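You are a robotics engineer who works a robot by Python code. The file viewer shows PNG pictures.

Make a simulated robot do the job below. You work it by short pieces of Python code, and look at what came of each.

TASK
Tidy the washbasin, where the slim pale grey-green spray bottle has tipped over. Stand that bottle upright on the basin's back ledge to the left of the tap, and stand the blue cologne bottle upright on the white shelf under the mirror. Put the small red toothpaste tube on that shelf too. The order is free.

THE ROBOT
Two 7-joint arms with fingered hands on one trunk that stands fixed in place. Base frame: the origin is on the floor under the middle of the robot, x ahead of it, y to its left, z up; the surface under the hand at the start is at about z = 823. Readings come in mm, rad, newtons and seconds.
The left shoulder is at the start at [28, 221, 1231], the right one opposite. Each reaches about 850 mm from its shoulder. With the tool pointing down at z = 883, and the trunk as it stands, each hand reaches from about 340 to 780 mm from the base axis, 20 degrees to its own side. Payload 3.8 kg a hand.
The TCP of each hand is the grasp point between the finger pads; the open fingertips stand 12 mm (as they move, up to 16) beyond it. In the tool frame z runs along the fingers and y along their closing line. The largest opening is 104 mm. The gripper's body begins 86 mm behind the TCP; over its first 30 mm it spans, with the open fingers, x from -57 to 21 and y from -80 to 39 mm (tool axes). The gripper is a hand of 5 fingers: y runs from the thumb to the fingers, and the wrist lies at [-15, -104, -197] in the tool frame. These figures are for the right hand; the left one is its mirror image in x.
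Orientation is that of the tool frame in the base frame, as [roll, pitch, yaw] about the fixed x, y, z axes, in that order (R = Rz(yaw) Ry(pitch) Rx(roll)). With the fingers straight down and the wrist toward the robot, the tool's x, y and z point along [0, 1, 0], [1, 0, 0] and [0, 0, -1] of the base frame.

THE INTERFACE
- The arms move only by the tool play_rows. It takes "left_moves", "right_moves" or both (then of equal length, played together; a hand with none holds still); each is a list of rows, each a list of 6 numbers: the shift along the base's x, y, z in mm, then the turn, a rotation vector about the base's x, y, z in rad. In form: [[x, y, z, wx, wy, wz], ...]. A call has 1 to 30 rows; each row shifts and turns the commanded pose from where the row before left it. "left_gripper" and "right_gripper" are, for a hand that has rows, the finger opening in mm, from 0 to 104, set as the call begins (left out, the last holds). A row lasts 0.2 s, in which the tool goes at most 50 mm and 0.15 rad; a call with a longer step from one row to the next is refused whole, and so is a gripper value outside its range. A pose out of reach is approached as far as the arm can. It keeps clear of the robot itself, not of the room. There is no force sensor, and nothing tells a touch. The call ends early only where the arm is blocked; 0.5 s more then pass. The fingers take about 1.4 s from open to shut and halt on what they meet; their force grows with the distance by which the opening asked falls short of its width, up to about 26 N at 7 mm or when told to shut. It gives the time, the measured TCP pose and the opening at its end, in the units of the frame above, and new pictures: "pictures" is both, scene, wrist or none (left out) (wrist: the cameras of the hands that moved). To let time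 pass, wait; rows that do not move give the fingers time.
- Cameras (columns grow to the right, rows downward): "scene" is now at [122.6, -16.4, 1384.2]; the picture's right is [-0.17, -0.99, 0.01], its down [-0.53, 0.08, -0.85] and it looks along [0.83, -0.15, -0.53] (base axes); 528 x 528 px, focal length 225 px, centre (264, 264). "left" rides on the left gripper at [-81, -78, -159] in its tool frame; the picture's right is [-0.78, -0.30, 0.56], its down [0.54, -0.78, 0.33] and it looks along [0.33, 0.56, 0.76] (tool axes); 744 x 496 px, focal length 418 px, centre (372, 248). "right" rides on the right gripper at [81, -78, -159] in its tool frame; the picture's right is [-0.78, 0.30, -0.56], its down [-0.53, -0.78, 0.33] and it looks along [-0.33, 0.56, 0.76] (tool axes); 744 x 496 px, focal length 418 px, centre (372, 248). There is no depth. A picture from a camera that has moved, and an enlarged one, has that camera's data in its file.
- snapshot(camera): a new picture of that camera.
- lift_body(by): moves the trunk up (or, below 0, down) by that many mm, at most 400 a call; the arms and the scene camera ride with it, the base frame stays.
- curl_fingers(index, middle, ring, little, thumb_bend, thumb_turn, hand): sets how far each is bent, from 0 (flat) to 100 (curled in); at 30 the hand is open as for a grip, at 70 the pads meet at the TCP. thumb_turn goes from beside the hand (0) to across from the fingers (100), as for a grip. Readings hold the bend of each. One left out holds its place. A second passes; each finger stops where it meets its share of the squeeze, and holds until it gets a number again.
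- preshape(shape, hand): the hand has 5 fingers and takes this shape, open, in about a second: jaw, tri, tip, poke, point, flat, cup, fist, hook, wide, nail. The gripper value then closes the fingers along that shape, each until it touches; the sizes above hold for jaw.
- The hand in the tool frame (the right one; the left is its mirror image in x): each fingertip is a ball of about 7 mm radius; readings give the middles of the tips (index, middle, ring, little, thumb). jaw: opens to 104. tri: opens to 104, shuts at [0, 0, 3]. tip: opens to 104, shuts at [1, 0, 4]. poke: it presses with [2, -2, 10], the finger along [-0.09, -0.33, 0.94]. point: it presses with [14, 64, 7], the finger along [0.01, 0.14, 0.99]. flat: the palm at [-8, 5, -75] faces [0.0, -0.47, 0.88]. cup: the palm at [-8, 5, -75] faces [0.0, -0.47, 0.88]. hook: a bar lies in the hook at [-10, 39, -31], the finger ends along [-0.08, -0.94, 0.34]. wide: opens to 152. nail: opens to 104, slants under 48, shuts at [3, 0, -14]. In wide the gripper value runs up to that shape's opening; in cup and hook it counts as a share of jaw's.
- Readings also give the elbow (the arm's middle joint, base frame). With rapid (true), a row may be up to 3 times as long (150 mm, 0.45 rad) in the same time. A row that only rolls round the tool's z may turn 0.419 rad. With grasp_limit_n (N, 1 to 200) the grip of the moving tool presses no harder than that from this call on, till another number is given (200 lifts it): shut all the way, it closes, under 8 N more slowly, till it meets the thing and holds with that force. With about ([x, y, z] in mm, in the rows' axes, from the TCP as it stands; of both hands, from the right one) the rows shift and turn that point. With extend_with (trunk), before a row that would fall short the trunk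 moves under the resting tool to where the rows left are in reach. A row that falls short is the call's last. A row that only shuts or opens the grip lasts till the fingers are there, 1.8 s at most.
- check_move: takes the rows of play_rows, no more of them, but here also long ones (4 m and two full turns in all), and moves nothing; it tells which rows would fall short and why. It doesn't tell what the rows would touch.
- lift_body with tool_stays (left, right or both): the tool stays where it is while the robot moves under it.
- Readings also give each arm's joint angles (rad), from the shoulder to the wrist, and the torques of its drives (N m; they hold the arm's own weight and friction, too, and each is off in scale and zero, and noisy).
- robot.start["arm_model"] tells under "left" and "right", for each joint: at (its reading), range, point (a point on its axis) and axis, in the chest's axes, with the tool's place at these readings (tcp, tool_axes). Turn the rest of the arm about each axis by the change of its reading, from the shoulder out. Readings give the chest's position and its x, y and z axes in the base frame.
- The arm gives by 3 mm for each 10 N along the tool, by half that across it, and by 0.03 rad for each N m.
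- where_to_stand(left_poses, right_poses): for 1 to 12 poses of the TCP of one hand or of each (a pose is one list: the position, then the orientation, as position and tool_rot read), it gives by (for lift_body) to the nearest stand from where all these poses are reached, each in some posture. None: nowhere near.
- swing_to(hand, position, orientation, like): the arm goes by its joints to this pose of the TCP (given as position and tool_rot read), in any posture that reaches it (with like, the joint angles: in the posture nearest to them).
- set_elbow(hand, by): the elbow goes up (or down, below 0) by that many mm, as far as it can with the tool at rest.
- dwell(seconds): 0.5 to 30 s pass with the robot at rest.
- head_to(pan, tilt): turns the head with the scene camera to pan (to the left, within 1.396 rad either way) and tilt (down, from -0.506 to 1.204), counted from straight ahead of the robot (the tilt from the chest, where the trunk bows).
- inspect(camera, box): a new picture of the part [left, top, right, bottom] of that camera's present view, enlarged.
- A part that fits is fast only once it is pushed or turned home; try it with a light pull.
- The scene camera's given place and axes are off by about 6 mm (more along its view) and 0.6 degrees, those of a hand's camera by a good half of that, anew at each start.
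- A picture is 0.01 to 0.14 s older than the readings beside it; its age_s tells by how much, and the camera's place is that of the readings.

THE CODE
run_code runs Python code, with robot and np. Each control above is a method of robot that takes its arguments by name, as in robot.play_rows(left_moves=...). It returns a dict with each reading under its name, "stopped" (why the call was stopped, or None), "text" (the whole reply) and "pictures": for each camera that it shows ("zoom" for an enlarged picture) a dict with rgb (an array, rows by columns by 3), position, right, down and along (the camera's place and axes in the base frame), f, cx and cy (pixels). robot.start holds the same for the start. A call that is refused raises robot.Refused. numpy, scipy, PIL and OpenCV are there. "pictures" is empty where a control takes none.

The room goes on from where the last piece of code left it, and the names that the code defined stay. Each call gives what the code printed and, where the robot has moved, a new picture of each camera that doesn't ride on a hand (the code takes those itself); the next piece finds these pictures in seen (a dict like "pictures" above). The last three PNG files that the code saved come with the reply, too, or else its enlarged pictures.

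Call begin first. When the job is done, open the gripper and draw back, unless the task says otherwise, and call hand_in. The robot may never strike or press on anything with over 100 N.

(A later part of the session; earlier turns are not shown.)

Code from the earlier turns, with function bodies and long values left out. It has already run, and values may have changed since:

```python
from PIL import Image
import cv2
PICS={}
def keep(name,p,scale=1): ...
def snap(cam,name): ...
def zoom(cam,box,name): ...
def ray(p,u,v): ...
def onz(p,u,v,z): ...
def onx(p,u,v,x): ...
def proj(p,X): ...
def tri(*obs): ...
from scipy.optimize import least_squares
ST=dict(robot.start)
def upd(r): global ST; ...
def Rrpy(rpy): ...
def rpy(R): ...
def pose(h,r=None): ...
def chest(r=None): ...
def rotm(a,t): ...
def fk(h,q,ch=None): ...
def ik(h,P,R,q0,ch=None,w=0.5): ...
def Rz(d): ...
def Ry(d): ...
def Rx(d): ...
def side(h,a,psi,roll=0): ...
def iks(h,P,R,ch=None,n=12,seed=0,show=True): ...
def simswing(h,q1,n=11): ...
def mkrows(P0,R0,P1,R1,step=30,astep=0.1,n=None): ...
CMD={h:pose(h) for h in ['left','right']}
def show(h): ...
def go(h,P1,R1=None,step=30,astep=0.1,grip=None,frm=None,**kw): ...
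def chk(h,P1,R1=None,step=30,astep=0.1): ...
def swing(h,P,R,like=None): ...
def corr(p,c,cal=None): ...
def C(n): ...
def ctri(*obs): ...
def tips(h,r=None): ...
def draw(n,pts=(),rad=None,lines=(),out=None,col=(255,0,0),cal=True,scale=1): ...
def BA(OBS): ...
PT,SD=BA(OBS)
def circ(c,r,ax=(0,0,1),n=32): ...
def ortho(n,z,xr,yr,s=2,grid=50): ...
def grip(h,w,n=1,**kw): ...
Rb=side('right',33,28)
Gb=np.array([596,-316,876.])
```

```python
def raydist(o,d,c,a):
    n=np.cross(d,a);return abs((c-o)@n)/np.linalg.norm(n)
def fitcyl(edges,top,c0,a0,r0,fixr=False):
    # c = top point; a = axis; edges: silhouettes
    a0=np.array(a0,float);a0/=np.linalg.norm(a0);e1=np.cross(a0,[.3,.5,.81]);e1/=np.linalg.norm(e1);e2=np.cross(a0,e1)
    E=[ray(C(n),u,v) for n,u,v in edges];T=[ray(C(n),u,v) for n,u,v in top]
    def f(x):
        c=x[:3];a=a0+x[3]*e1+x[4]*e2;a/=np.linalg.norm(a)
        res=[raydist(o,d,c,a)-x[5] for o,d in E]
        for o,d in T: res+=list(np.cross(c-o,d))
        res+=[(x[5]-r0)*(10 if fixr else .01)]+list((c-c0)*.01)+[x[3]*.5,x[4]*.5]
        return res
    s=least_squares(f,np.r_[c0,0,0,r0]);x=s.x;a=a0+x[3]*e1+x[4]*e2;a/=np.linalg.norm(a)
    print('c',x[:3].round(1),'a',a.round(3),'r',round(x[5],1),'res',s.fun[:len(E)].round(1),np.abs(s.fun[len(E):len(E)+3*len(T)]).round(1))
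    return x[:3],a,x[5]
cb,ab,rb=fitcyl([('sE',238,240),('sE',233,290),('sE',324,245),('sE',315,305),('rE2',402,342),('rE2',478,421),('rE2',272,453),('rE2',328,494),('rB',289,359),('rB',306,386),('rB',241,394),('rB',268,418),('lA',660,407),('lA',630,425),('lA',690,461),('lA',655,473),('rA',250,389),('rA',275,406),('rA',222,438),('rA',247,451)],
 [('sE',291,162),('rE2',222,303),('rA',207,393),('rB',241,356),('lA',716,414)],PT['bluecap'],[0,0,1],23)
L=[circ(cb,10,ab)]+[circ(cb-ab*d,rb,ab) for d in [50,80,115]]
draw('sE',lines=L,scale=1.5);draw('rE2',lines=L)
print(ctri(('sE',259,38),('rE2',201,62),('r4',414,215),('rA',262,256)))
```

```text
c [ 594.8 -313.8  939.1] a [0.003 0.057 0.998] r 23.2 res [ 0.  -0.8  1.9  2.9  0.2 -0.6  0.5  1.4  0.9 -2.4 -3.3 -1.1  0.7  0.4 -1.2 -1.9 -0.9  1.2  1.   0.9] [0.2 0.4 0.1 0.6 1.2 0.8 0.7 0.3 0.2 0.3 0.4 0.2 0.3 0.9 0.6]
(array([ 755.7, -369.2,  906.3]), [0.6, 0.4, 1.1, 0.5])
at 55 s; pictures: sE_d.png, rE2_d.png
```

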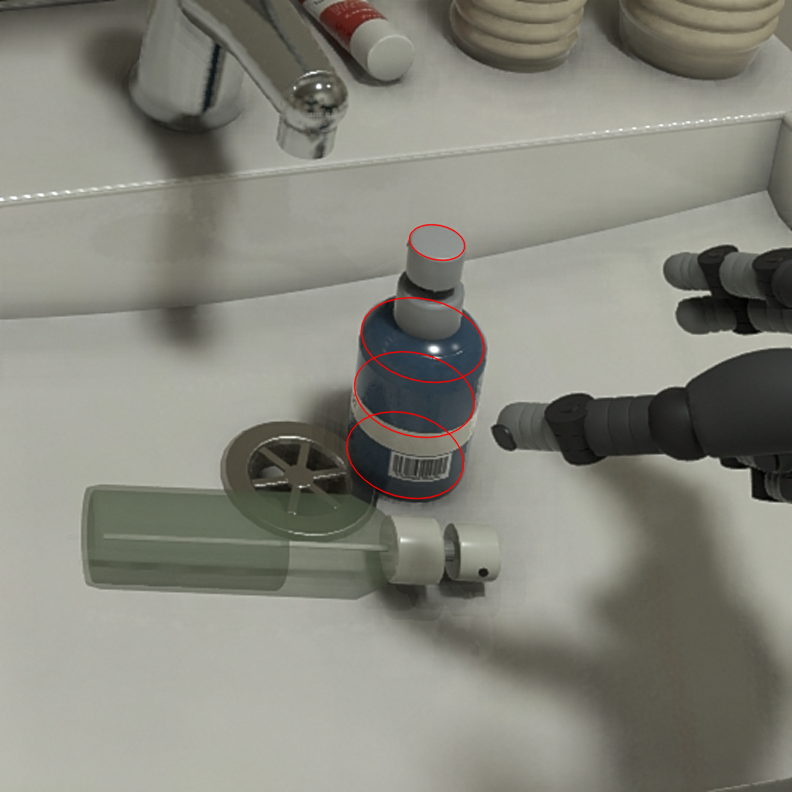

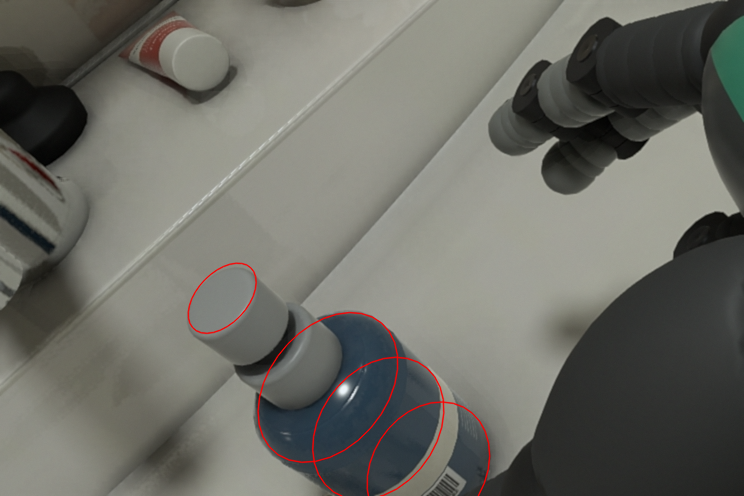

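```python
def align(a,b):
    a=np.array(a,float)/np.linalg.norm(a);b=np.array(b,float)/np.linalg.norm(b);c=np.cross(a,b)
    return rotm(c,np.arctan2(np.linalg.norm(c),a@b)) if np.linalg.norm(c)>1e-9 else np.eye(3)
Rg=align([0,0,1],ab)@side('right',33,28)
ud=Rz(28)@np.array([1,0,0])
Gb=cb-ab*66-2*ud+[0,-0.5,0]
print(Gb)
go('right',Gb-Rg[:,2]*50,Rg,step=15,grip=84)
go('right',Gb,Rg,step=10)
snap('right','rF');zoom('scene',[290,270,410,390],'sF');print(tips('right'))
```

```text
[ 592.858 -318.95   873.203]
right P [ 556.7 -334.7  904.2] rpy [3.059, -0.965, 0.562] w 84.2 q [-0.054, 0.426, 0.031, 1.885, -0.082, -0.716, 1.705] el [26.2, -344.8, 963.4] t 56.3
   err [0.8 2.4 2.6] [ 0.002 -0.001  0.005]
right P [ 593.4 -318.3  875.3] rpy [3.059, -0.965, 0.562] w 84.3 q [0.082, 0.347, -0.042, 1.695, -0.178, -0.651, 1.724] el [62.7, -318.5, 956.9] t 57.9
   err [0.5 0.6 2.1] [ 0.002 -0.001  0.005]
[[ 623.869 -356.947  883.384]
 [ 614.312 -363.594  868.083]
 [ 537.87  -340.35   886.184]
 [ 526.17  -345.152  880.216]
 [ 571.538 -273.198  871.466]]
at 58 s; pictures: scene, rF.png, sF.png
```

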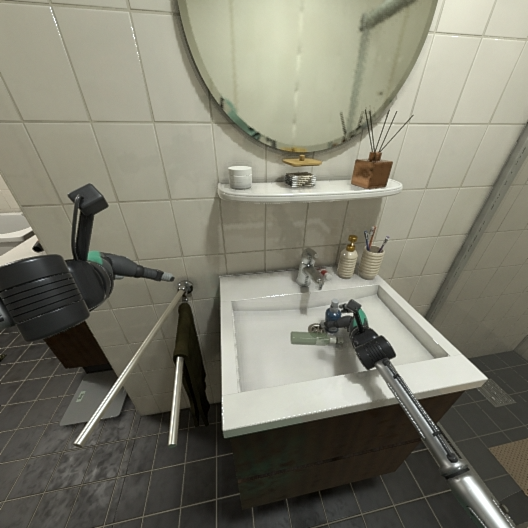

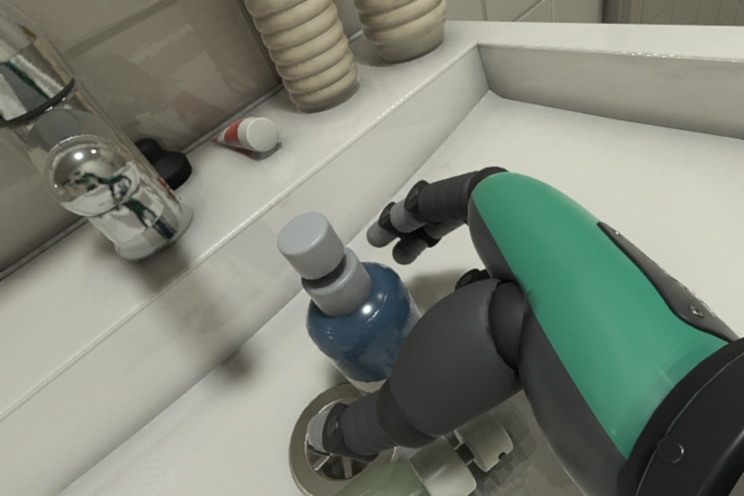

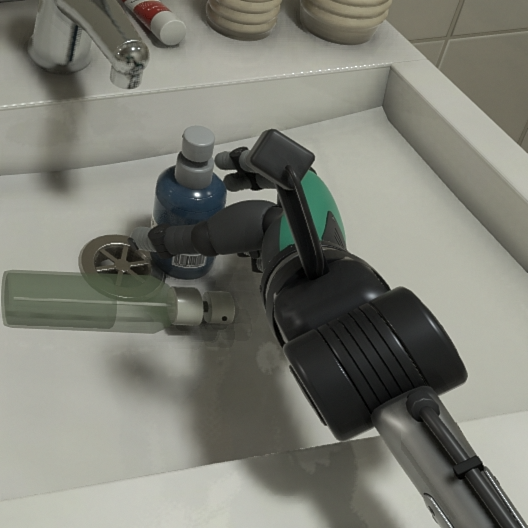

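```python
go('right',Gb+[0,0,-3],Rg,step=10)
grip('right',58)
zoom('right',[240,190,480,440],'rG')
print(tips('right'))
for t in tips('right')[[0,1,4]]:
    d=t-cb;print('depth',round(-d@ab,1),'radial',round(np.linalg.norm(d-ab*(d@ab))-rb-7,1),'u',round((d-ab*(d@ab))@ud,1))
L=[circ(cb,10,ab)]+[circ(cb-ab*d,rb,ab) for d in [50,66,115]]
draw('rG',tips('right'),7,lines=L)
```

```text
right P [ 594.9 -317.9  873.1] rpy [3.055, -0.967, 0.565] w 84.3 q [0.082, 0.344, -0.042, 1.688, -0.183, -0.646, 1.726] el [62.7, -318.5, 956.9] t 58.4
   err [2.  1.  2.9] [ 0.001 -0.003  0.004]
right tri w 54.9 bend [48.0, 49.0, 95.0, 96.0, 49.0, 100.0] 
   tips [[8.9, 34.9, 3.9], [-8.9, 35.0, 3.5], [-24.5, -6.4, -55.2], [-36.5, -8.0, -62.2], [-0.7, -33.8, 3.0]]
[[ 618.467 -344.463  879.434]
 [ 609.683 -350.108  865.013]
 [ 539.232 -339.925  883.341]
 [ 527.548 -344.728  877.344]
 [ 580.684 -287.286  868.667]]
depth 61.2 radial 6.1 u 8.3
depth 76.0 radial 5.3 u -1.7
depth 68.9 radial 3.3 u 2.0
at 60 s; pictures: scene, rG.png, rG_d.png
```

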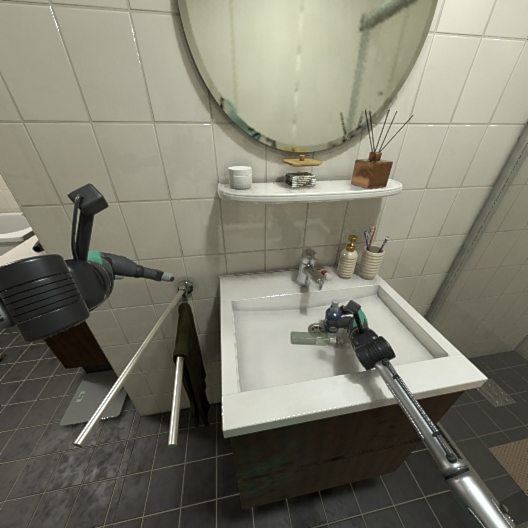

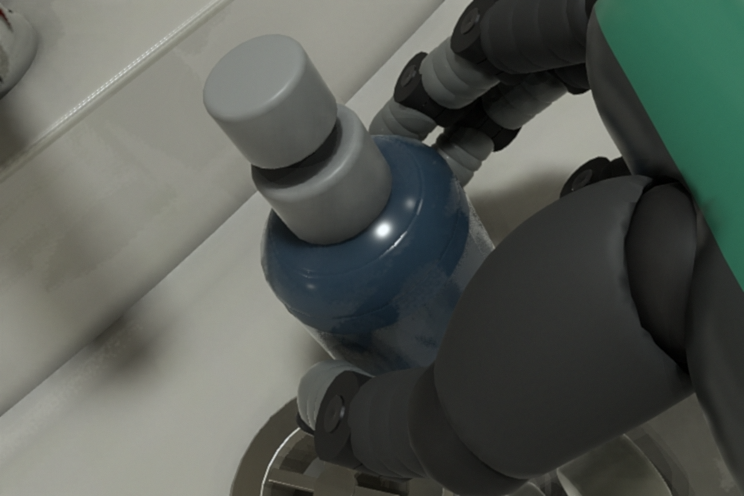

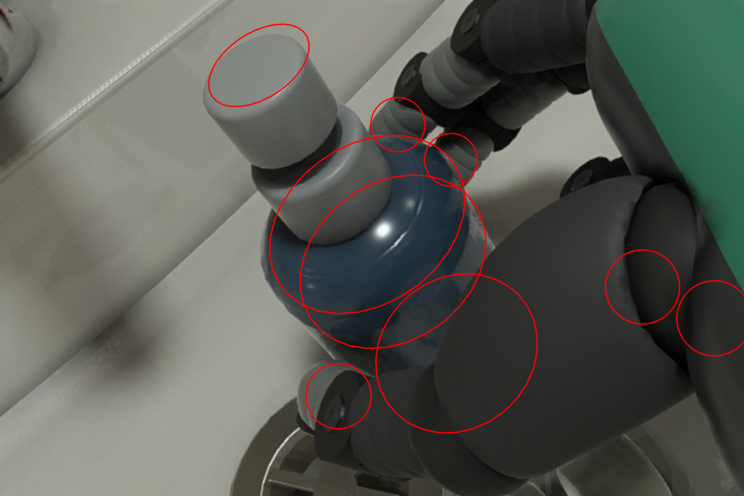

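```python
go('right',CMD['right'][0]-Rg[:,1]*1.8-ud*1,Rg)
grip('right',0,grasp_limit_n=15)
zoom('right',[240,190,480,440],'rH')
go('right',CMD['right'][0]+[-2,-2,30],Rg,step=8)
print(ST['right_fingertips'])
zoom('right',[240,190,480,440],'rI');zoom('scene',[290,260,400,370],'sI')
```

```text
right P [ 591.9 -317.3  872.7] rpy [3.055, -0.967, 0.565] w 57.7 q [0.075, 0.344, -0.038, 1.693, -0.185, -0.646, 1.726] el [60.4, -317.9, 957.4] t 60.0
   err [0.8 0.5 2.6] [ 0.001 -0.003  0.004]
right tri w 40.9 bend [54.0, 55.0, 99.0, 100.0, 55.0, 100.0] 
   tips [[7.9, 26.7, 4.0], [-9.5, 28.0, 3.9], [-25.2, -6.8, -60.8], [-36.4, -7.1, -67.5], [0.1, -29.0, 3.8]]
right P [ 589.8 -318.5  901.7] rpy [3.055, -0.967, 0.565] w 40.4 q [0.075, 0.372, -0.028, 1.78, -0.131, -0.73, 1.695] el [62.6, -327.3, 959.4] t 62.8
   err [0.7 1.3 1.6] [ 0.001 -0.003  0.004]
[[7.9, 26.7, 4.0], [-9.5, 28.0, 3.9], [-25.2, -4.2, -65.6], [-37.0, -7.1, -69.3], [0.1, -29.0, 3.8]]
at 63 s; pictures: scene, rH.png, rI.png, sI.png
```

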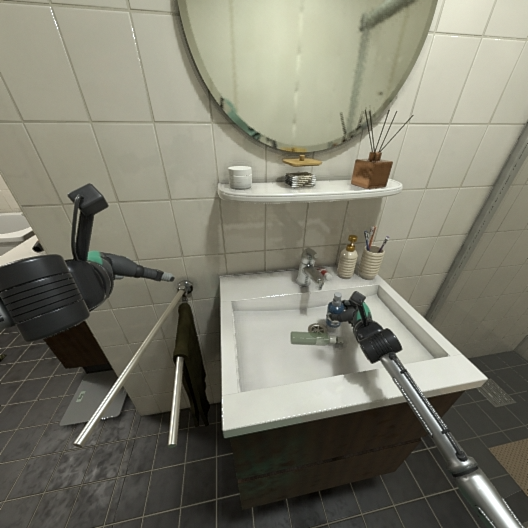

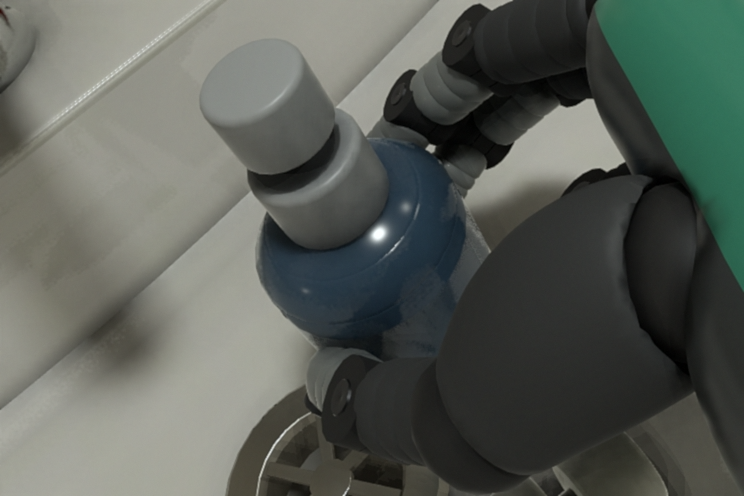

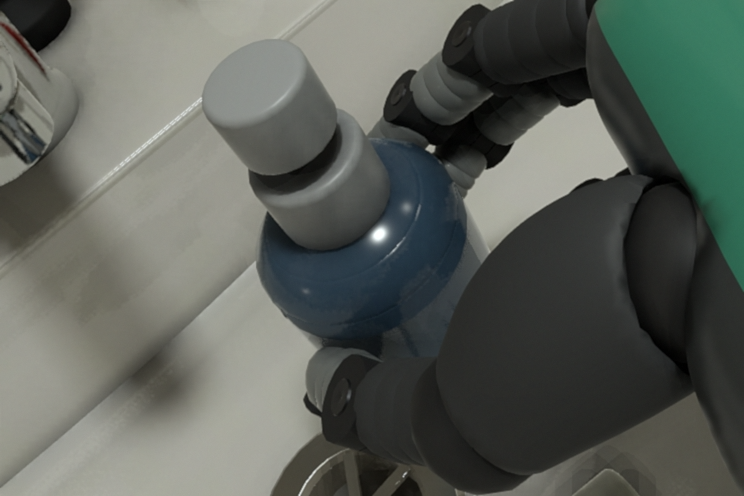

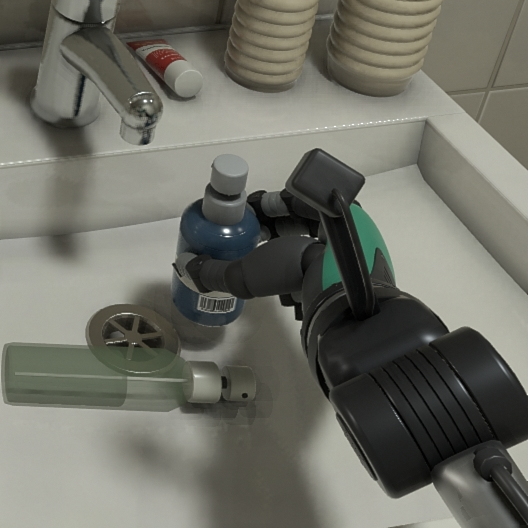

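```python
go('right',[570,-330,1050],side('right',33,25),step=20)
go('right',[590,-330,1320],side('right',33,12),step=25)
chk('right',[745,-332,1310],side('right',33,12))
zoom('right',[240,190,480,440],'rJ');zoom('scene',[310,110,450,250],'sJ')
```

```text
right P [ 570.2 -330.  1051.2] rpy [3.137, -0.996, 0.44] w 40.4 q [0.188, 0.468, 0.063, 2.096, 0.065, -1.168, 1.649] el [90.1, -355.5, 979.2] t 65.2
   err [0.2 0.  1.2] [-0.002 -0.002 -0.   ]
right P [ 590.3 -330.4 1320.3] rpy [-3.138, -0.993, 0.207] w 40.4 q [1.103, 0.44, -0.162, 1.874, -0.028, -1.861, 1.607] el [273.1, -339.9, 1120.4] t 67.8
   err [ 0.3 -0.4  0.3] [0.002 0.002 0.001]
every row is in reach
right fingertips at the last pose, as now bent (base frame): [[759.0, -356.0, 1316.0], [750.0, -359.0, 1301.0], [677.0, -342.0, 1325.0], [667.0, -342.0, 1317.0], [742.0, -302.0, 1309.0]]
at 68 s; pictures: scene, rJ.png, sJ.png
```

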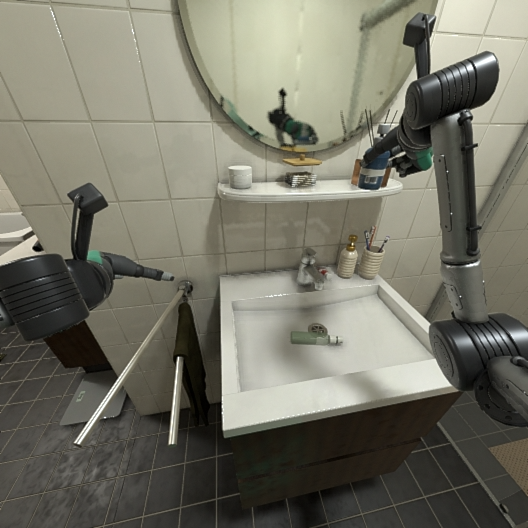

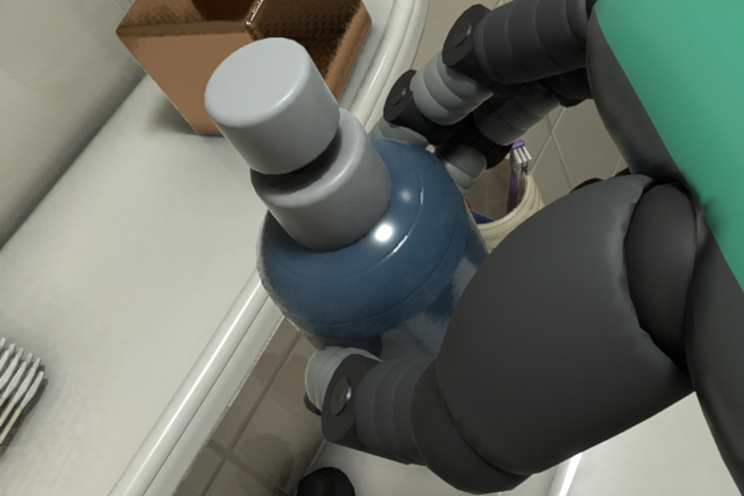

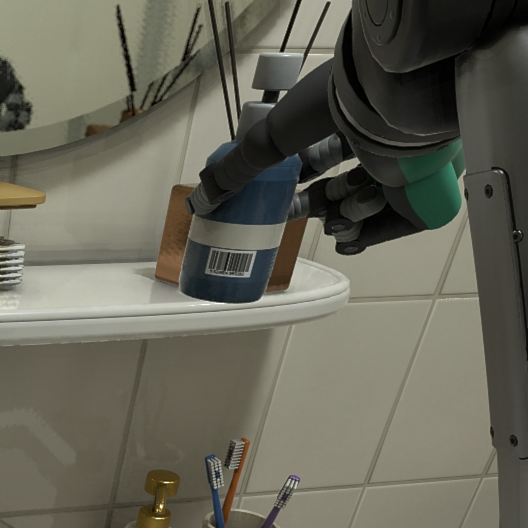

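```python
Rl2=side('left',0,-80)
chk('left',[560,-20,1220],Rl2)
go('left',[560,-20,1220],Rl2)
snap('left','lC')
u=proj(C('lC'),[592,-330,1325]);print(u)
zoom('left',[int(u[0]-105),int(u[1]-70),int(u[0]+105),int(u[1]+70)],'lJ');zoom('scene',[310,110,450,250],'sJ')
```

```text
every row is in reach
left fingertips at the last pose, as now bent (base frame): [[617.0, -13.0, 1226.0], [619.0, -14.0, 1209.0], [619.0, -10.0, 1192.0], [613.0, 8.0, 1177.0], [502.0, -32.0, 1220.0]]
left P [ 559.5  -21.4 1219.3] rpy [-0.192, 1.566, -1.593] w 103.6 q [1.22, 0.831, -1.175, 1.936, 0.307, -0.323, 2.583] el [229.1, 418.6, 1156.0] t 70.4
   err [-0.5 -1.4 -0.7] [-0.005  0.    -0.005]
[654.652 358.977]
Traceback (most recent call last):
  File "code27", line 7, in <module>
    zoom('left',[int(u[0]-105),int(u[1]-70),int(u[0]+105),int(u[1]+70)],'lJ');zoom('scene',[310,110,450,250],'sJ')
    ~~~~^^^^^^^^^^^^^^^^^^^^^^^^^^^^^^^^^^^^^^^^^^^^^^^^^^^^^^^^^^^^^^^^^^^^^
  File "code2", line 14, in zoom
    r=robot.inspect(camera=cam,box=box); return keep(name,r['pictures']['zoom'])
Refused: 759 is not a number from 0 to 744
at 70 s; pictures: scene, lC.png
```

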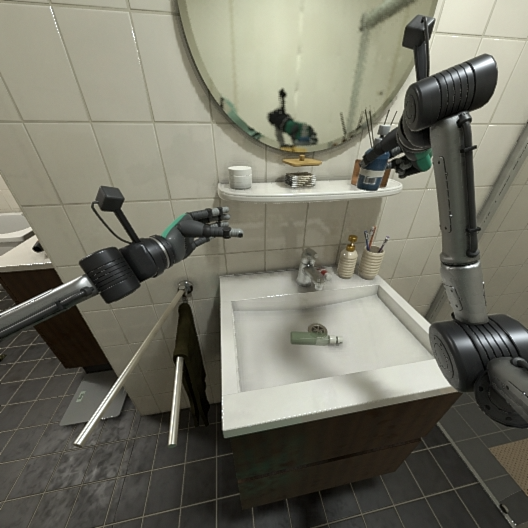

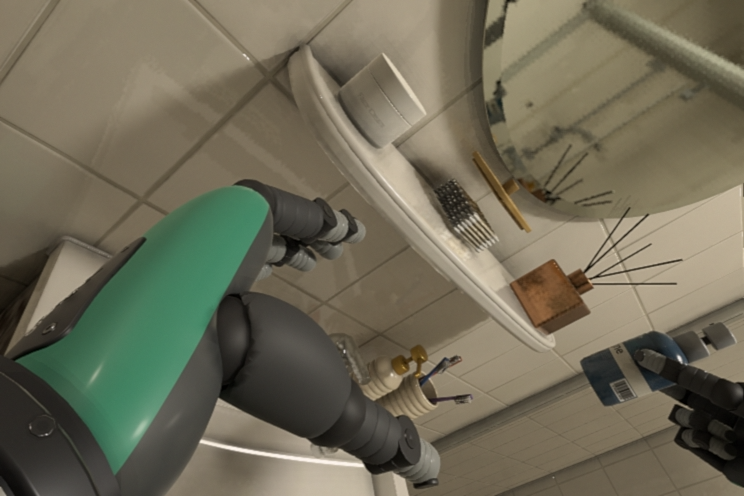

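```python
def zoomat(cam,X,half,name):
    r=robot.snapshot(camera=cam);p=corr(r['pictures'][cam],cam[0]);u=proj(p,X);H,W=p['rgb'].shape[:2]
    hw=half*W/H;x0=int(np.clip(u[0]-hw,0,W-2*hw));y0=int(np.clip(u[1]-half,0,H-2*half))
    return zoom(cam,[x0,y0,int(x0+2*hw),int(y0+2*half)],name)
zoomat('left',[592,-330,1325],70,'lJ');zoomat('scene',[592,-330,1325],50,'sJ')
P,R=pose('right');c0=P+np.array([2,1,67])
L=[circ(c0,10)]+[circ(c0-[0,0,d],23.2) for d in [50,115]]
draw('lJ',lines=L);draw('sJ',lines=L);draw('rJ',lines=L)
```

```text
at 70 s; pictures: lJ_d.png, sJ_d.png, rJ_d.png
```

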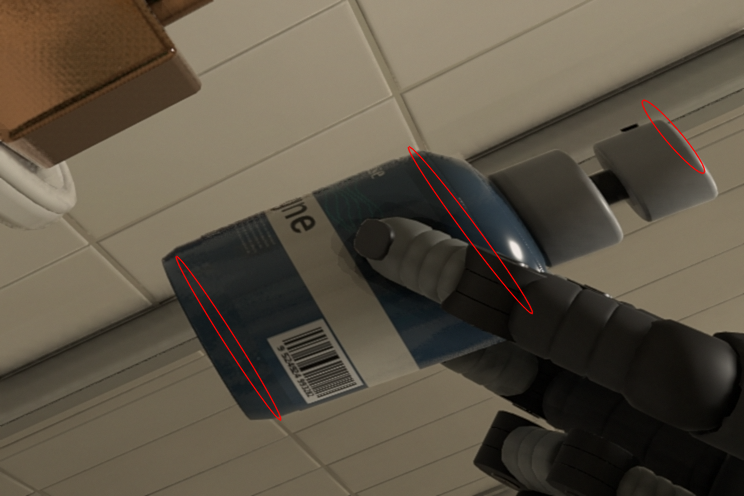

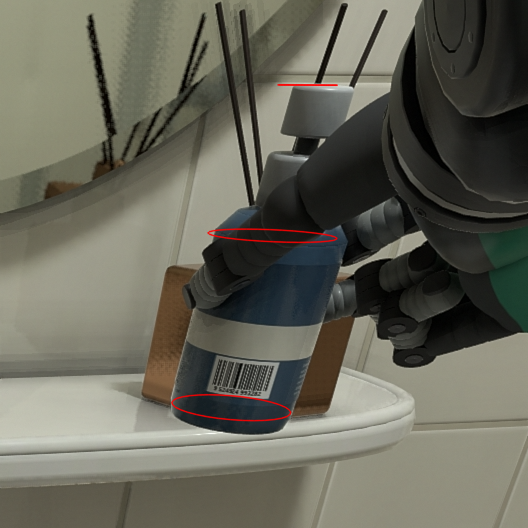

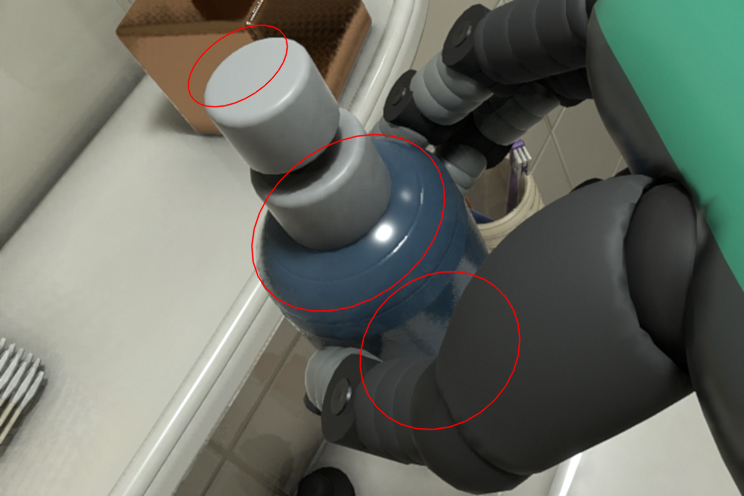

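```python
c1,a1,r1=fitcyl([('lJ',185,245),('lJ',280,207),('lJ',400,158),('lJ',290,413),('lJ',420,368),('lJ',490,345),('sJ',174,392),('sJ',190,320),('sJ',294,410),('sJ',322,322),('sJ',343,255),('rJ',463,192),('rJ',484,244),('rJ',276,304),('rJ',310,343)],
 [('lJ',689,157),('sJ',324,86),('rJ',255,78)],c0,[0,0,1],23.3)
bot=ctri(('lJ',205,339),('sJ',228,420));print(bot, (c1-bot[0])@a1)
L=[circ(c1,10,a1)]+[circ(c1-a1*d,23.2,a1) for d in [50,119]]
draw('lJ',lines=L);draw('sJ',lines=L)
print('reeds')
print(ctri(('rC',212,55),('rD',167,104),('s2',385,72),('lC',630,208)))
print(ctri(('rC',277,71),('s2',396,74),('lC',647,214)))
```

```text
c [ 586.5 -328.6 1385.7] a [-0.071  0.015  0.997] r 24.1 res [-0.4 -0.3 -0.  -0.4 -0.5 -0.3 -0.8 -0.3  0.1  0.7  1.  -0.3 -0.7  0.9  1.2] [0.  0.1 0.4 0.1 0.1 2.5 0.9 0.4 1.3]
(array([ 595. , -330.9, 1265.4]), [0.2, 0.2]) 120.61280035346114
reeds
(array([ 779.1, -383.1, 1425.5]), [33.3, 14.3, 12.9, 15.9])
(array([ 783.4, -416.2, 1422.4]), [3.6, 6.9, 4.2])
at 70 s; pictures: lJ_d.png, sJ_d.png
```

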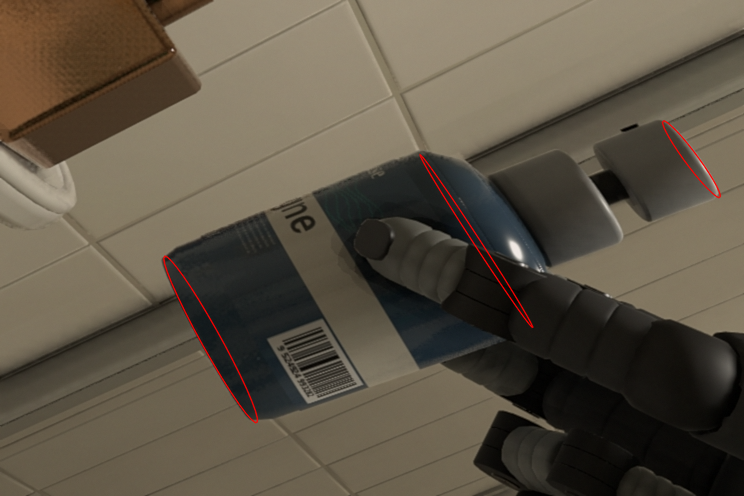

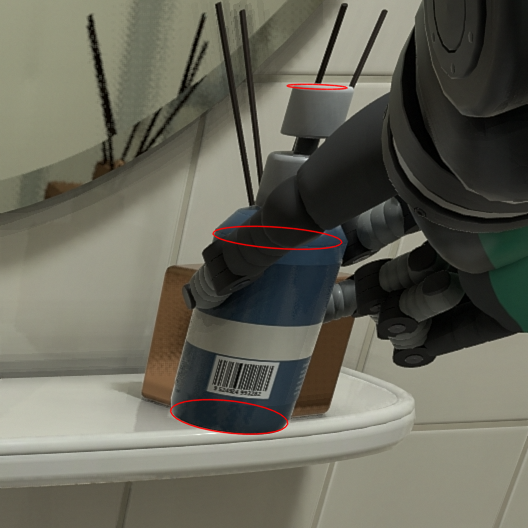

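```python
print(ctri(('rC',212,55),('rD',167,104)),ctri(('rC',212,55),('rD',167,104),('s2',385,72)),ctri(('rC',212,55),('rD',167,104),('s2',396,74)))
P,R=pose('right')
bt=R.T@(c1-a1*120-P);at=R.T@a1;print(bt,at)
Rp=align(a1,[0,0,1])@R
Bsp=np.array([748,-331,1236.])
Pp=Bsp-Rp@bt;print(Pp,rpy(Rp))
go('right',Pp+[-110,0,28],Rp,step=20)
go('right',Pp+[0,0,22],Rp,step=15)
zoomat('left',Bsp+[0,0,40],60,'lK');zoomat('scene',Bsp+[0,0,40],45,'sK');snap('right','rK')
```

```text
(array([ 778.2, -377.1, 1437.6]), [22.0, 22.0]) (array([ 770.6, -381.7, 1431.8]), [29.3, 15.7, 15.9]) (array([ 760.5, -384.6, 1432.3]), [31.9, 14.3, 20.2])
[-42.437   1.335  32.296] [ 0.799 -0.031 -0.6  ]
[ 747.73  -331.389 1289.343] [-3.09  -0.926  0.17 ]
right P [ 638.8 -331.2 1315.9] rpy [-3.095, -0.928, 0.175] w 39.9 q [1.216, 0.4, -0.22, 1.623, -0.028, -1.784, 1.6] el [289.1, -329.6, 1148.6] t 71.6
   err [ 1.1  0.2 -1.4] [-0.003 -0.002  0.001]
right P [ 749.9 -330.9 1310.4] rpy [-3.092, -0.927, 0.172] w 39.9 q [1.452, 0.262, -0.29, 1.019, -0.101, -1.433, 1.635] el [313.4, -291.5, 1208.2] t 73.6
   err [ 2.2  0.5 -0.9] [-0.001 -0.001  0.001]
at 74 s; pictures: scene, lK.png, sK.png, rK.png
```

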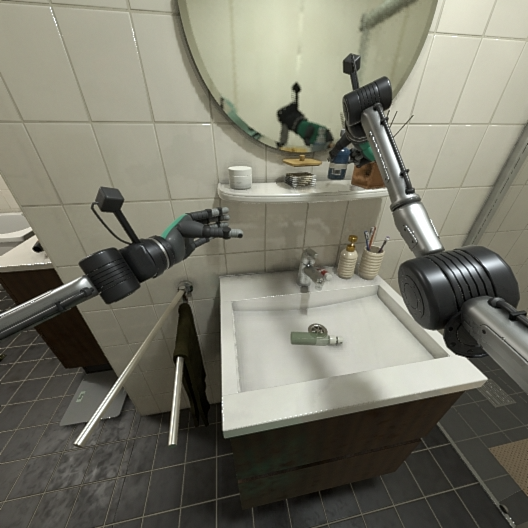

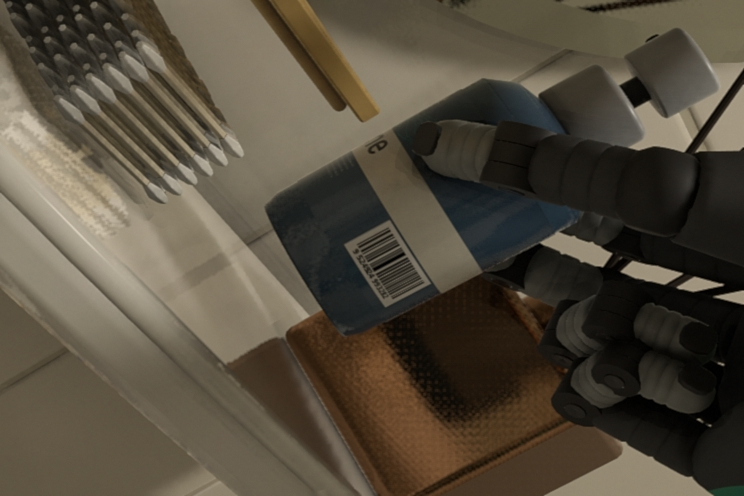

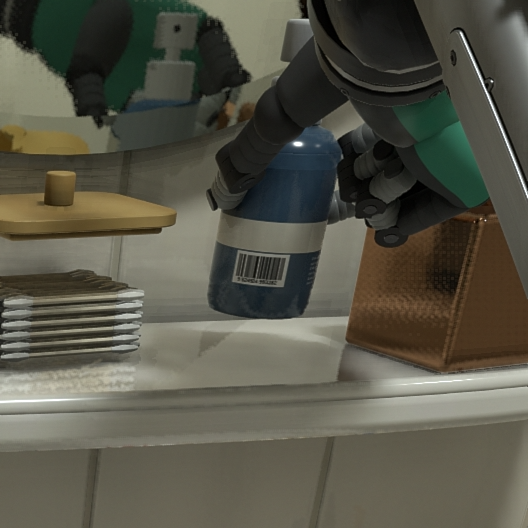

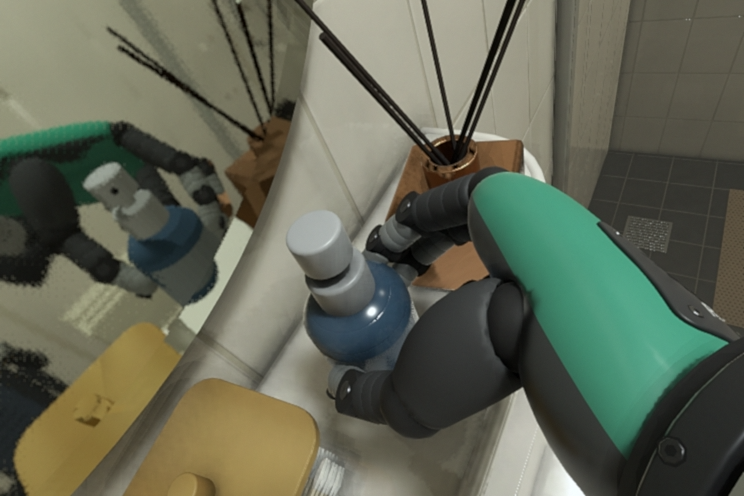

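```python
print('lid',ctri(('sK',177,213),('lK',378,115),('rK',318,425)))
Bsp=np.array([742,-336,1236.]);Pp=Bsp-Rp@bt
go('right',Pp+[-1,0,22],Rp,step=8)
go('right',Pp+[-1,0,6],Rp,step=5)
zoomat('left',Bsp+[0,0,20],45,'lK');zoomat('scene',Bsp+[0,0,40],44,'sK');zoom('right',[240,190,480,440],'rK2')
P,R=pose('right');B=P+R@bt;print(B,R@at)
L=[circ(B,23.5,R@at),circ(B+R@at*120,10,R@at),circ([B[0],B[1],1236],23.5)]
draw('lK',lines=L);draw('sK',lines=L)
```

```text
lid (array([ 751.4, -281.3, 1299.3]), [1.6, 0.9, 1.0])
right P [ 741.4 -334.8 1311.9] rpy [-3.097, -0.928, 0.177] w 39.9 q [1.429, 0.279, -0.279, 1.073, -0.094, -1.459, 1.625] el [310.2, -289.4, 1202.6] t 75.0
   err [0.7 1.6 0.6] [-0.004 -0.003  0.002]
right P [ 741.5 -336.1 1296.2] rpy [-3.096, -0.928, 0.173] w 39.9 q [1.393, 0.302, -0.302, 1.108, -0.072, -1.456, 1.649] el [307.9, -299.9, 1191.1] t 76.3
   err [0.8 0.3 0.9] [-0.003 -0.002 -0.002]
[ 741.904 -335.889 1242.857] [-0.002  0.003  1.   ]
at 76 s; pictures: scene, rK2.png, lK_d.png, sK_d.png
```

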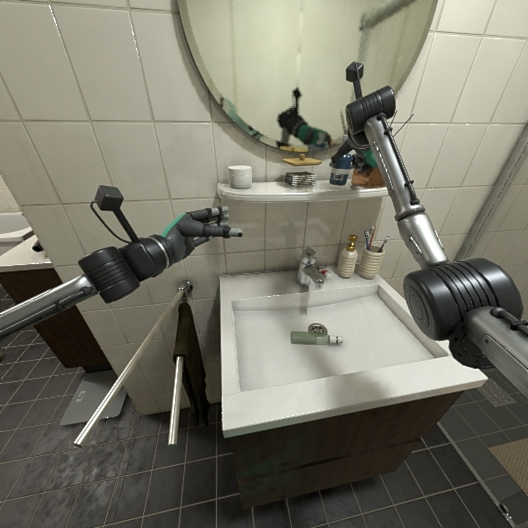

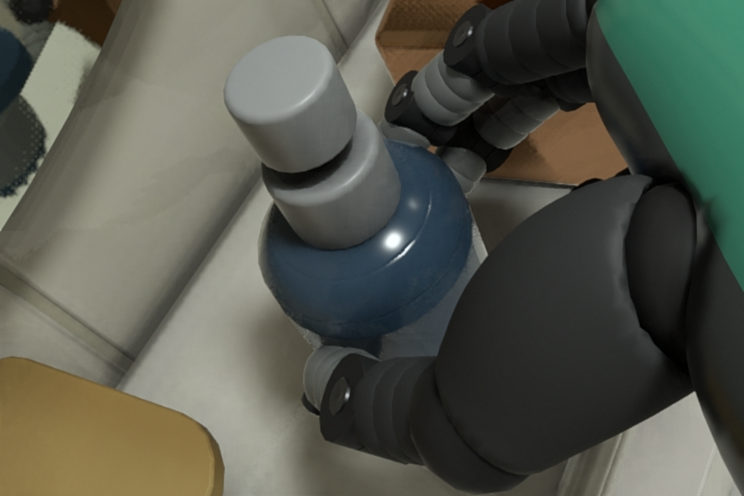

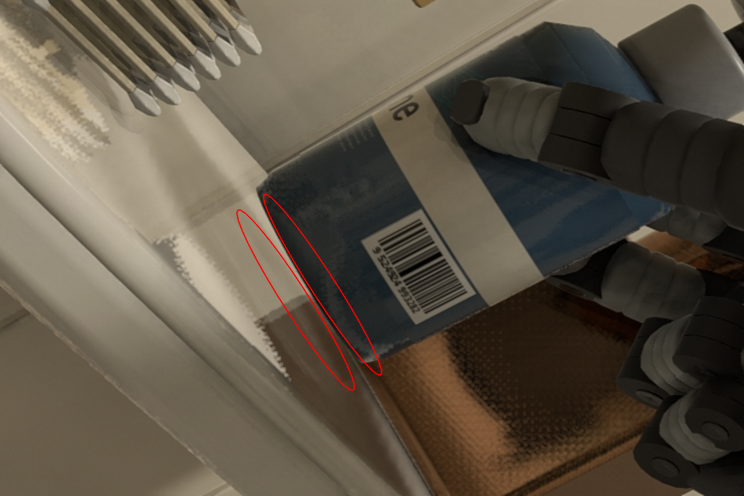

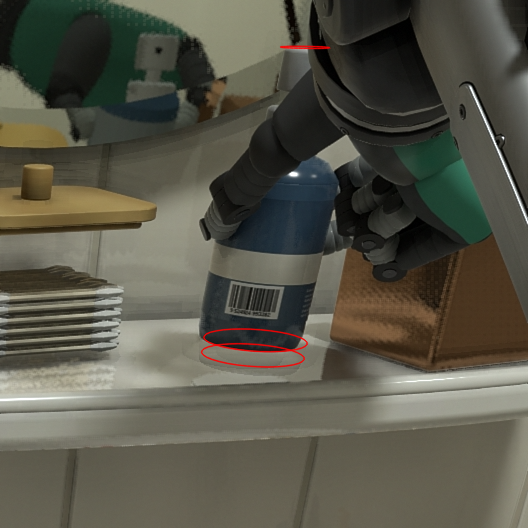

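```python
c1,a1,r1=fitcyl([('lK',280,167),('lK',372,117),('lK',520,35),('lK',400,351),('lK',490,305),('lK',542,277),('sK',200,325),('sK',210,265),('sK',305,330),('sK',322,262),('sK',337,195),('rK2',470,205),('rK2',484,248),('rK2',280,305),('rK2',310,342)],
 [('rK2',276,76)],B+R@at*120,[0,0,1],23.5)
bot=ctri(('lK',314,273),('sK',251,341));print(bot,(c1-bot[0])@a1)
P,R=pose('right')
bt=R.T@(c1-a1*120-P);at=R.T@a1;print(bt,at)
Rp=align(a1,[0,0,1])@R;Pp=Bsp-Rp@bt;print(Pp,rpy(Rp))
```

```text
c [ 739.7 -334.2 1362.5] a [-0.047  0.008  0.999] r 24.2 res [-0.3 -0.4 -0.2 -0.  -0.1 -0.4 -0.3 -0.4 -0.4  0.9  1.3 -0.4 -1.   0.7  1.1] [0.1 0.1 0.2]
(array([ 745. , -335.7, 1242. ]), [0.4, 0.4]) 120.5882593354086
[-40.523   1.423  35.275] [ 0.773 -0.045 -0.633]
[ 740.656 -337.31  1289.711] [-3.07  -0.883  0.153]
at 76 s; pictures: none, as the robot has not moved
```

```python
go('right',Pp+[-1,0,4],Rp,step=3,astep=0.02)
def still(h,n=2): upd(robot.play_rows(**{h+'_moves':[[0]*6]*n}))
for dz in [1,-1.5]:
    go('right',Pp+[-1,0,dz],Rp,step=1.5);still('right');show('right');print(ST['right_joint torques'])
zoomat('left',Bsp+[0,0,20],45,'lK');zoomat('scene',Bsp+[0,0,40],44,'sK');zoom('right',[240,190,480,440],'rK2')
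```

```text
right P [ 739.6 -336.  1295. ] rpy [-3.069, -0.883, 0.153] w 39.8 q [1.428, 0.293, -0.302, 1.061, -0.063, -1.485, 1.625] el [310.1, -296.9, 1200.6] t 77.1
   err [-0.1  1.3  1.3] [ 0.001 -0.     0.001]
right P [ 741.5 -337.3 1289.4] rpy [-3.069, -0.883, 0.153] w 39.3 q [1.421, 0.293, -0.302, 1.061, -0.065, -1.48, 1.628] el [307.8, -294.4, 1198.5] t 77.7
   err [ 1.8  0.  -1.3] [ 0.001 -0.     0.001]
right P [ 741.4 -337.4 1289.5] rpy [-3.069, -0.883, 0.153] w 39.3 q [1.421, 0.293, -0.302, 1.061, -0.065, -1.48, 1.628] el [307.8, -294.4, 1198.5] t 78.2
[19.23, 0.28, 1.27, 6.38, -0.34, 1.06, -0.04]
right P [ 740.3 -337.5 1287.9] rpy [-3.069, -0.883, 0.153] w 39.3 q [1.408, 0.297, -0.3, 1.073, -0.063, -1.482, 1.628] el [311.3, -298.1, 1196.8] t 79.1
   err [ 0.6 -0.2 -0.3] [ 0.001 -0.     0.001]
right P [ 740.  -336.6 1287.5] rpy [-3.069, -0.883, 0.153] w 39.3 q [1.408, 0.295, -0.3, 1.075, -0.065, -1.482, 1.63] el [311.3, -298.1, 1196.8] t 79.6
[19.39, -0.56, 1.41, 6.26, -0.35, 1.06, -0.08]
at 80 s; pictures: scene, lK.png, sK.png, rK2.png
```

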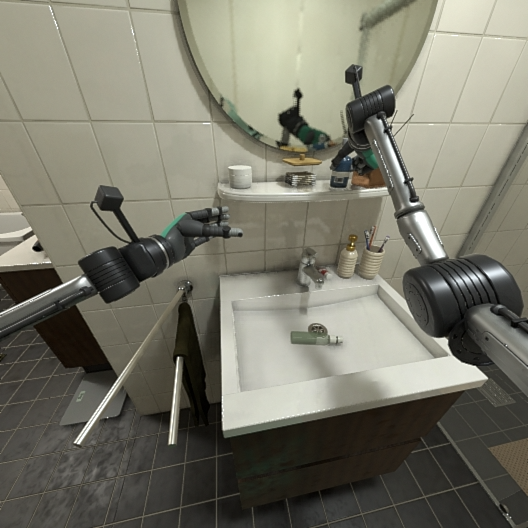

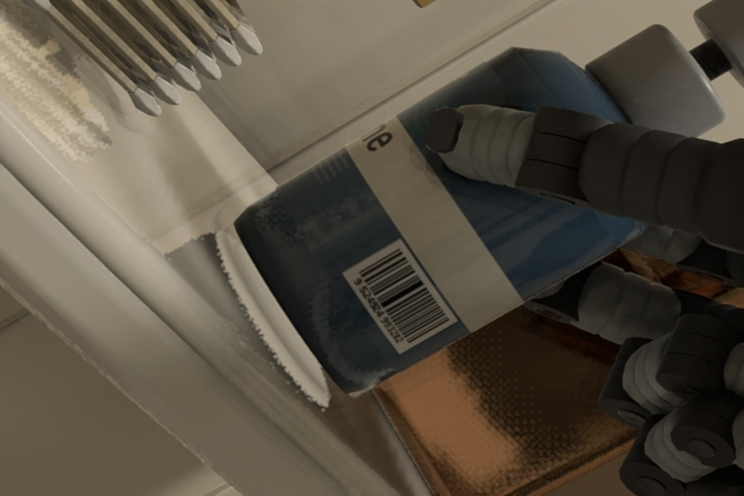

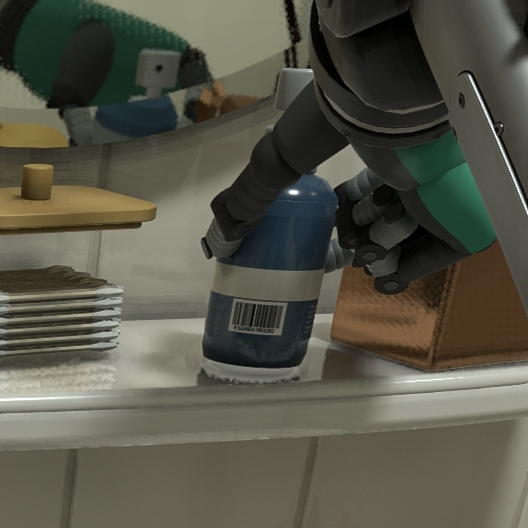

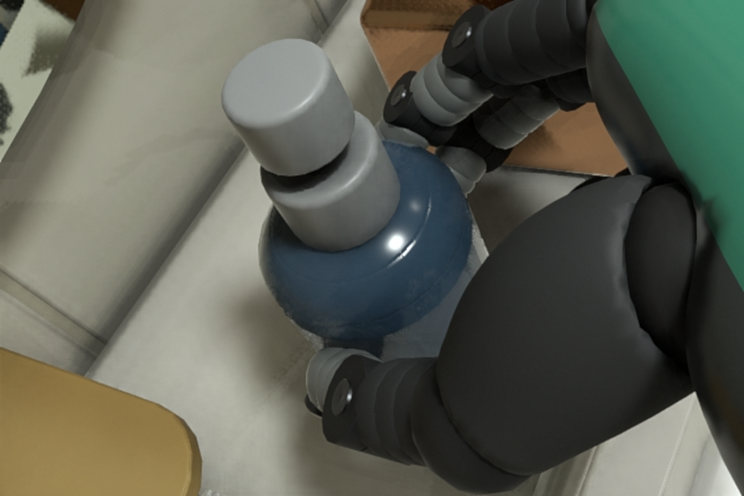

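```python
ims=[]
for dz in [-3.5,-5.5]:
    go('right',Pp+[-1,0,dz],Rp,step=1.0);still('right');show('right');print(ST['right_joint torques'])
    zoomat('left',Bsp+[0,0,20],45,'lK');ims.append(PICS['lK']['rgb'])
Image.fromarray(np.hstack(ims)).save('cmp.png')
zoomat('scene',Bsp+[0,0,40],44,'sK');zoom('right',[240,190,480,440],'rK2')
```

```text
right P [ 740.1 -336.5 1286.8] rpy [-3.069, -0.883, 0.153] w 39.3 q [1.403, 0.297, -0.298, 1.079, -0.065, -1.478, 1.63] el [307.1, -298.1, 1193.4] t 81.1
   err [0.4 0.8 0.6] [ 0.001 -0.     0.001]
right P [ 740.  -336.4 1286.7] rpy [-3.069, -0.883, 0.153] w 39.3 q [1.403, 0.297, -0.298, 1.08, -0.065, -1.48, 1.63] el [307.1, -298.1, 1193.4] t 81.6
[17.3, -0.37, 1.22, 5.38, -0.15, 0.7, -0.12]
right P [ 738.6 -336.5 1286.5] rpy [-3.075, -0.887, 0.159] w 39.2 q [1.396, 0.298, -0.298, 1.089, -0.066, -1.478, 1.632] el [305.6, -296.9, 1189.7] t 82.3
   err [-1.1  0.8  2.3] [-0.002 -0.005  0.003]
right P [ 738.6 -336.5 1286.5] rpy [-3.075, -0.887, 0.159] w 39.2 q [1.396, 0.298, -0.298, 1.089, -0.066, -1.478, 1.632] el [308.6, -301.1, 1191.6] t 82.8
[15.63, -0.03, 0.81, 4.36, 0.03, 0.24, -0.16]
at 83 s; pictures: scene, cmp.png, sK.png, rK2.png
```

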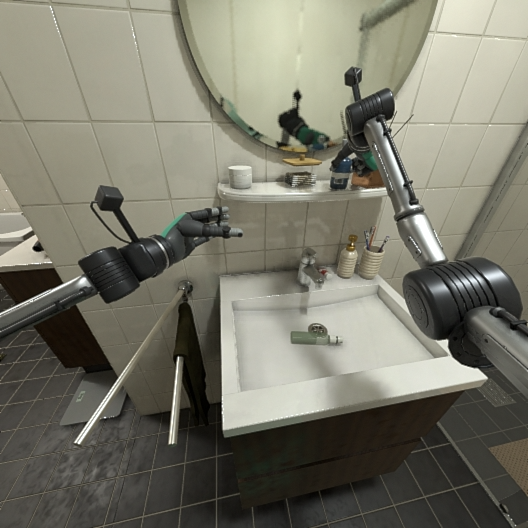

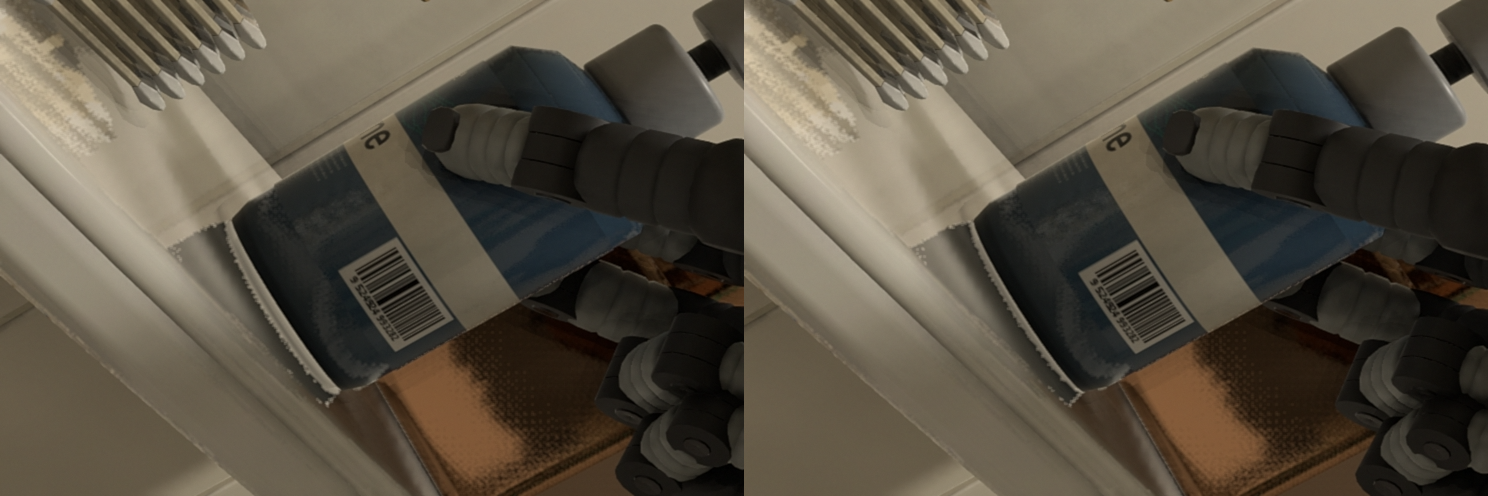

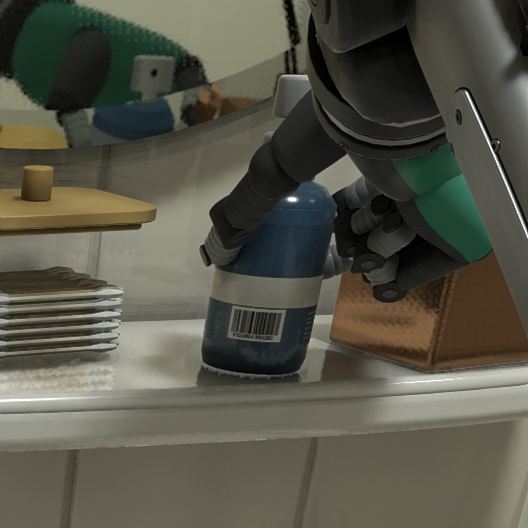

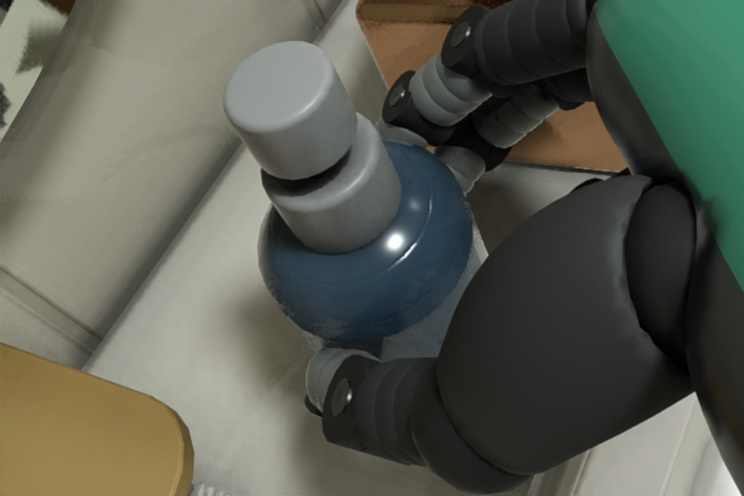

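```python
go('right',Pp+[-1,0,-4],Rp,step=1.0)
grip('right',47,n=2);grip('right',60,n=2)
zoomat('left',Bsp+[0,0,40],60,'lK');zoomat('scene',Bsp+[0,0,40],44,'sK');zoom('right',[240,190,480,440],'rK2')
```

```text
right P [ 738.8 -335.7 1286.6] rpy [-3.072, -0.884, 0.156] w 39.2 q [1.403, 0.295, -0.3, 1.077, -0.066, -1.477, 1.63] el [307.7, -296.5, 1193.0] t 83.7
   err [-0.9  1.6  0.9] [-0.001 -0.001  0.002]
right tri w 47.1 bend [52.0, 52.0, 100.0, 100.0, 51.0, 100.0] 
   tips [[8.9, 29.4, 5.0], [-8.1, 29.2, 3.9], [-25.2, -4.2, -65.6], [-37.0, -7.1, -69.3], [0.1, -33.0, 2.2]]
right tri w 61.0 bend [47.0, 46.0, 95.0, 96.0, 47.0, 100.0] 
   tips [[9.6, 36.7, 3.6], [-9.1, 37.9, 4.3], [-25.0, -7.1, -55.3], [-36.0, -8.6, -61.7], [0.1, -37.3, 3.0]]
at 86 s; pictures: scene, lK.png, sK.png, rK2.png
```

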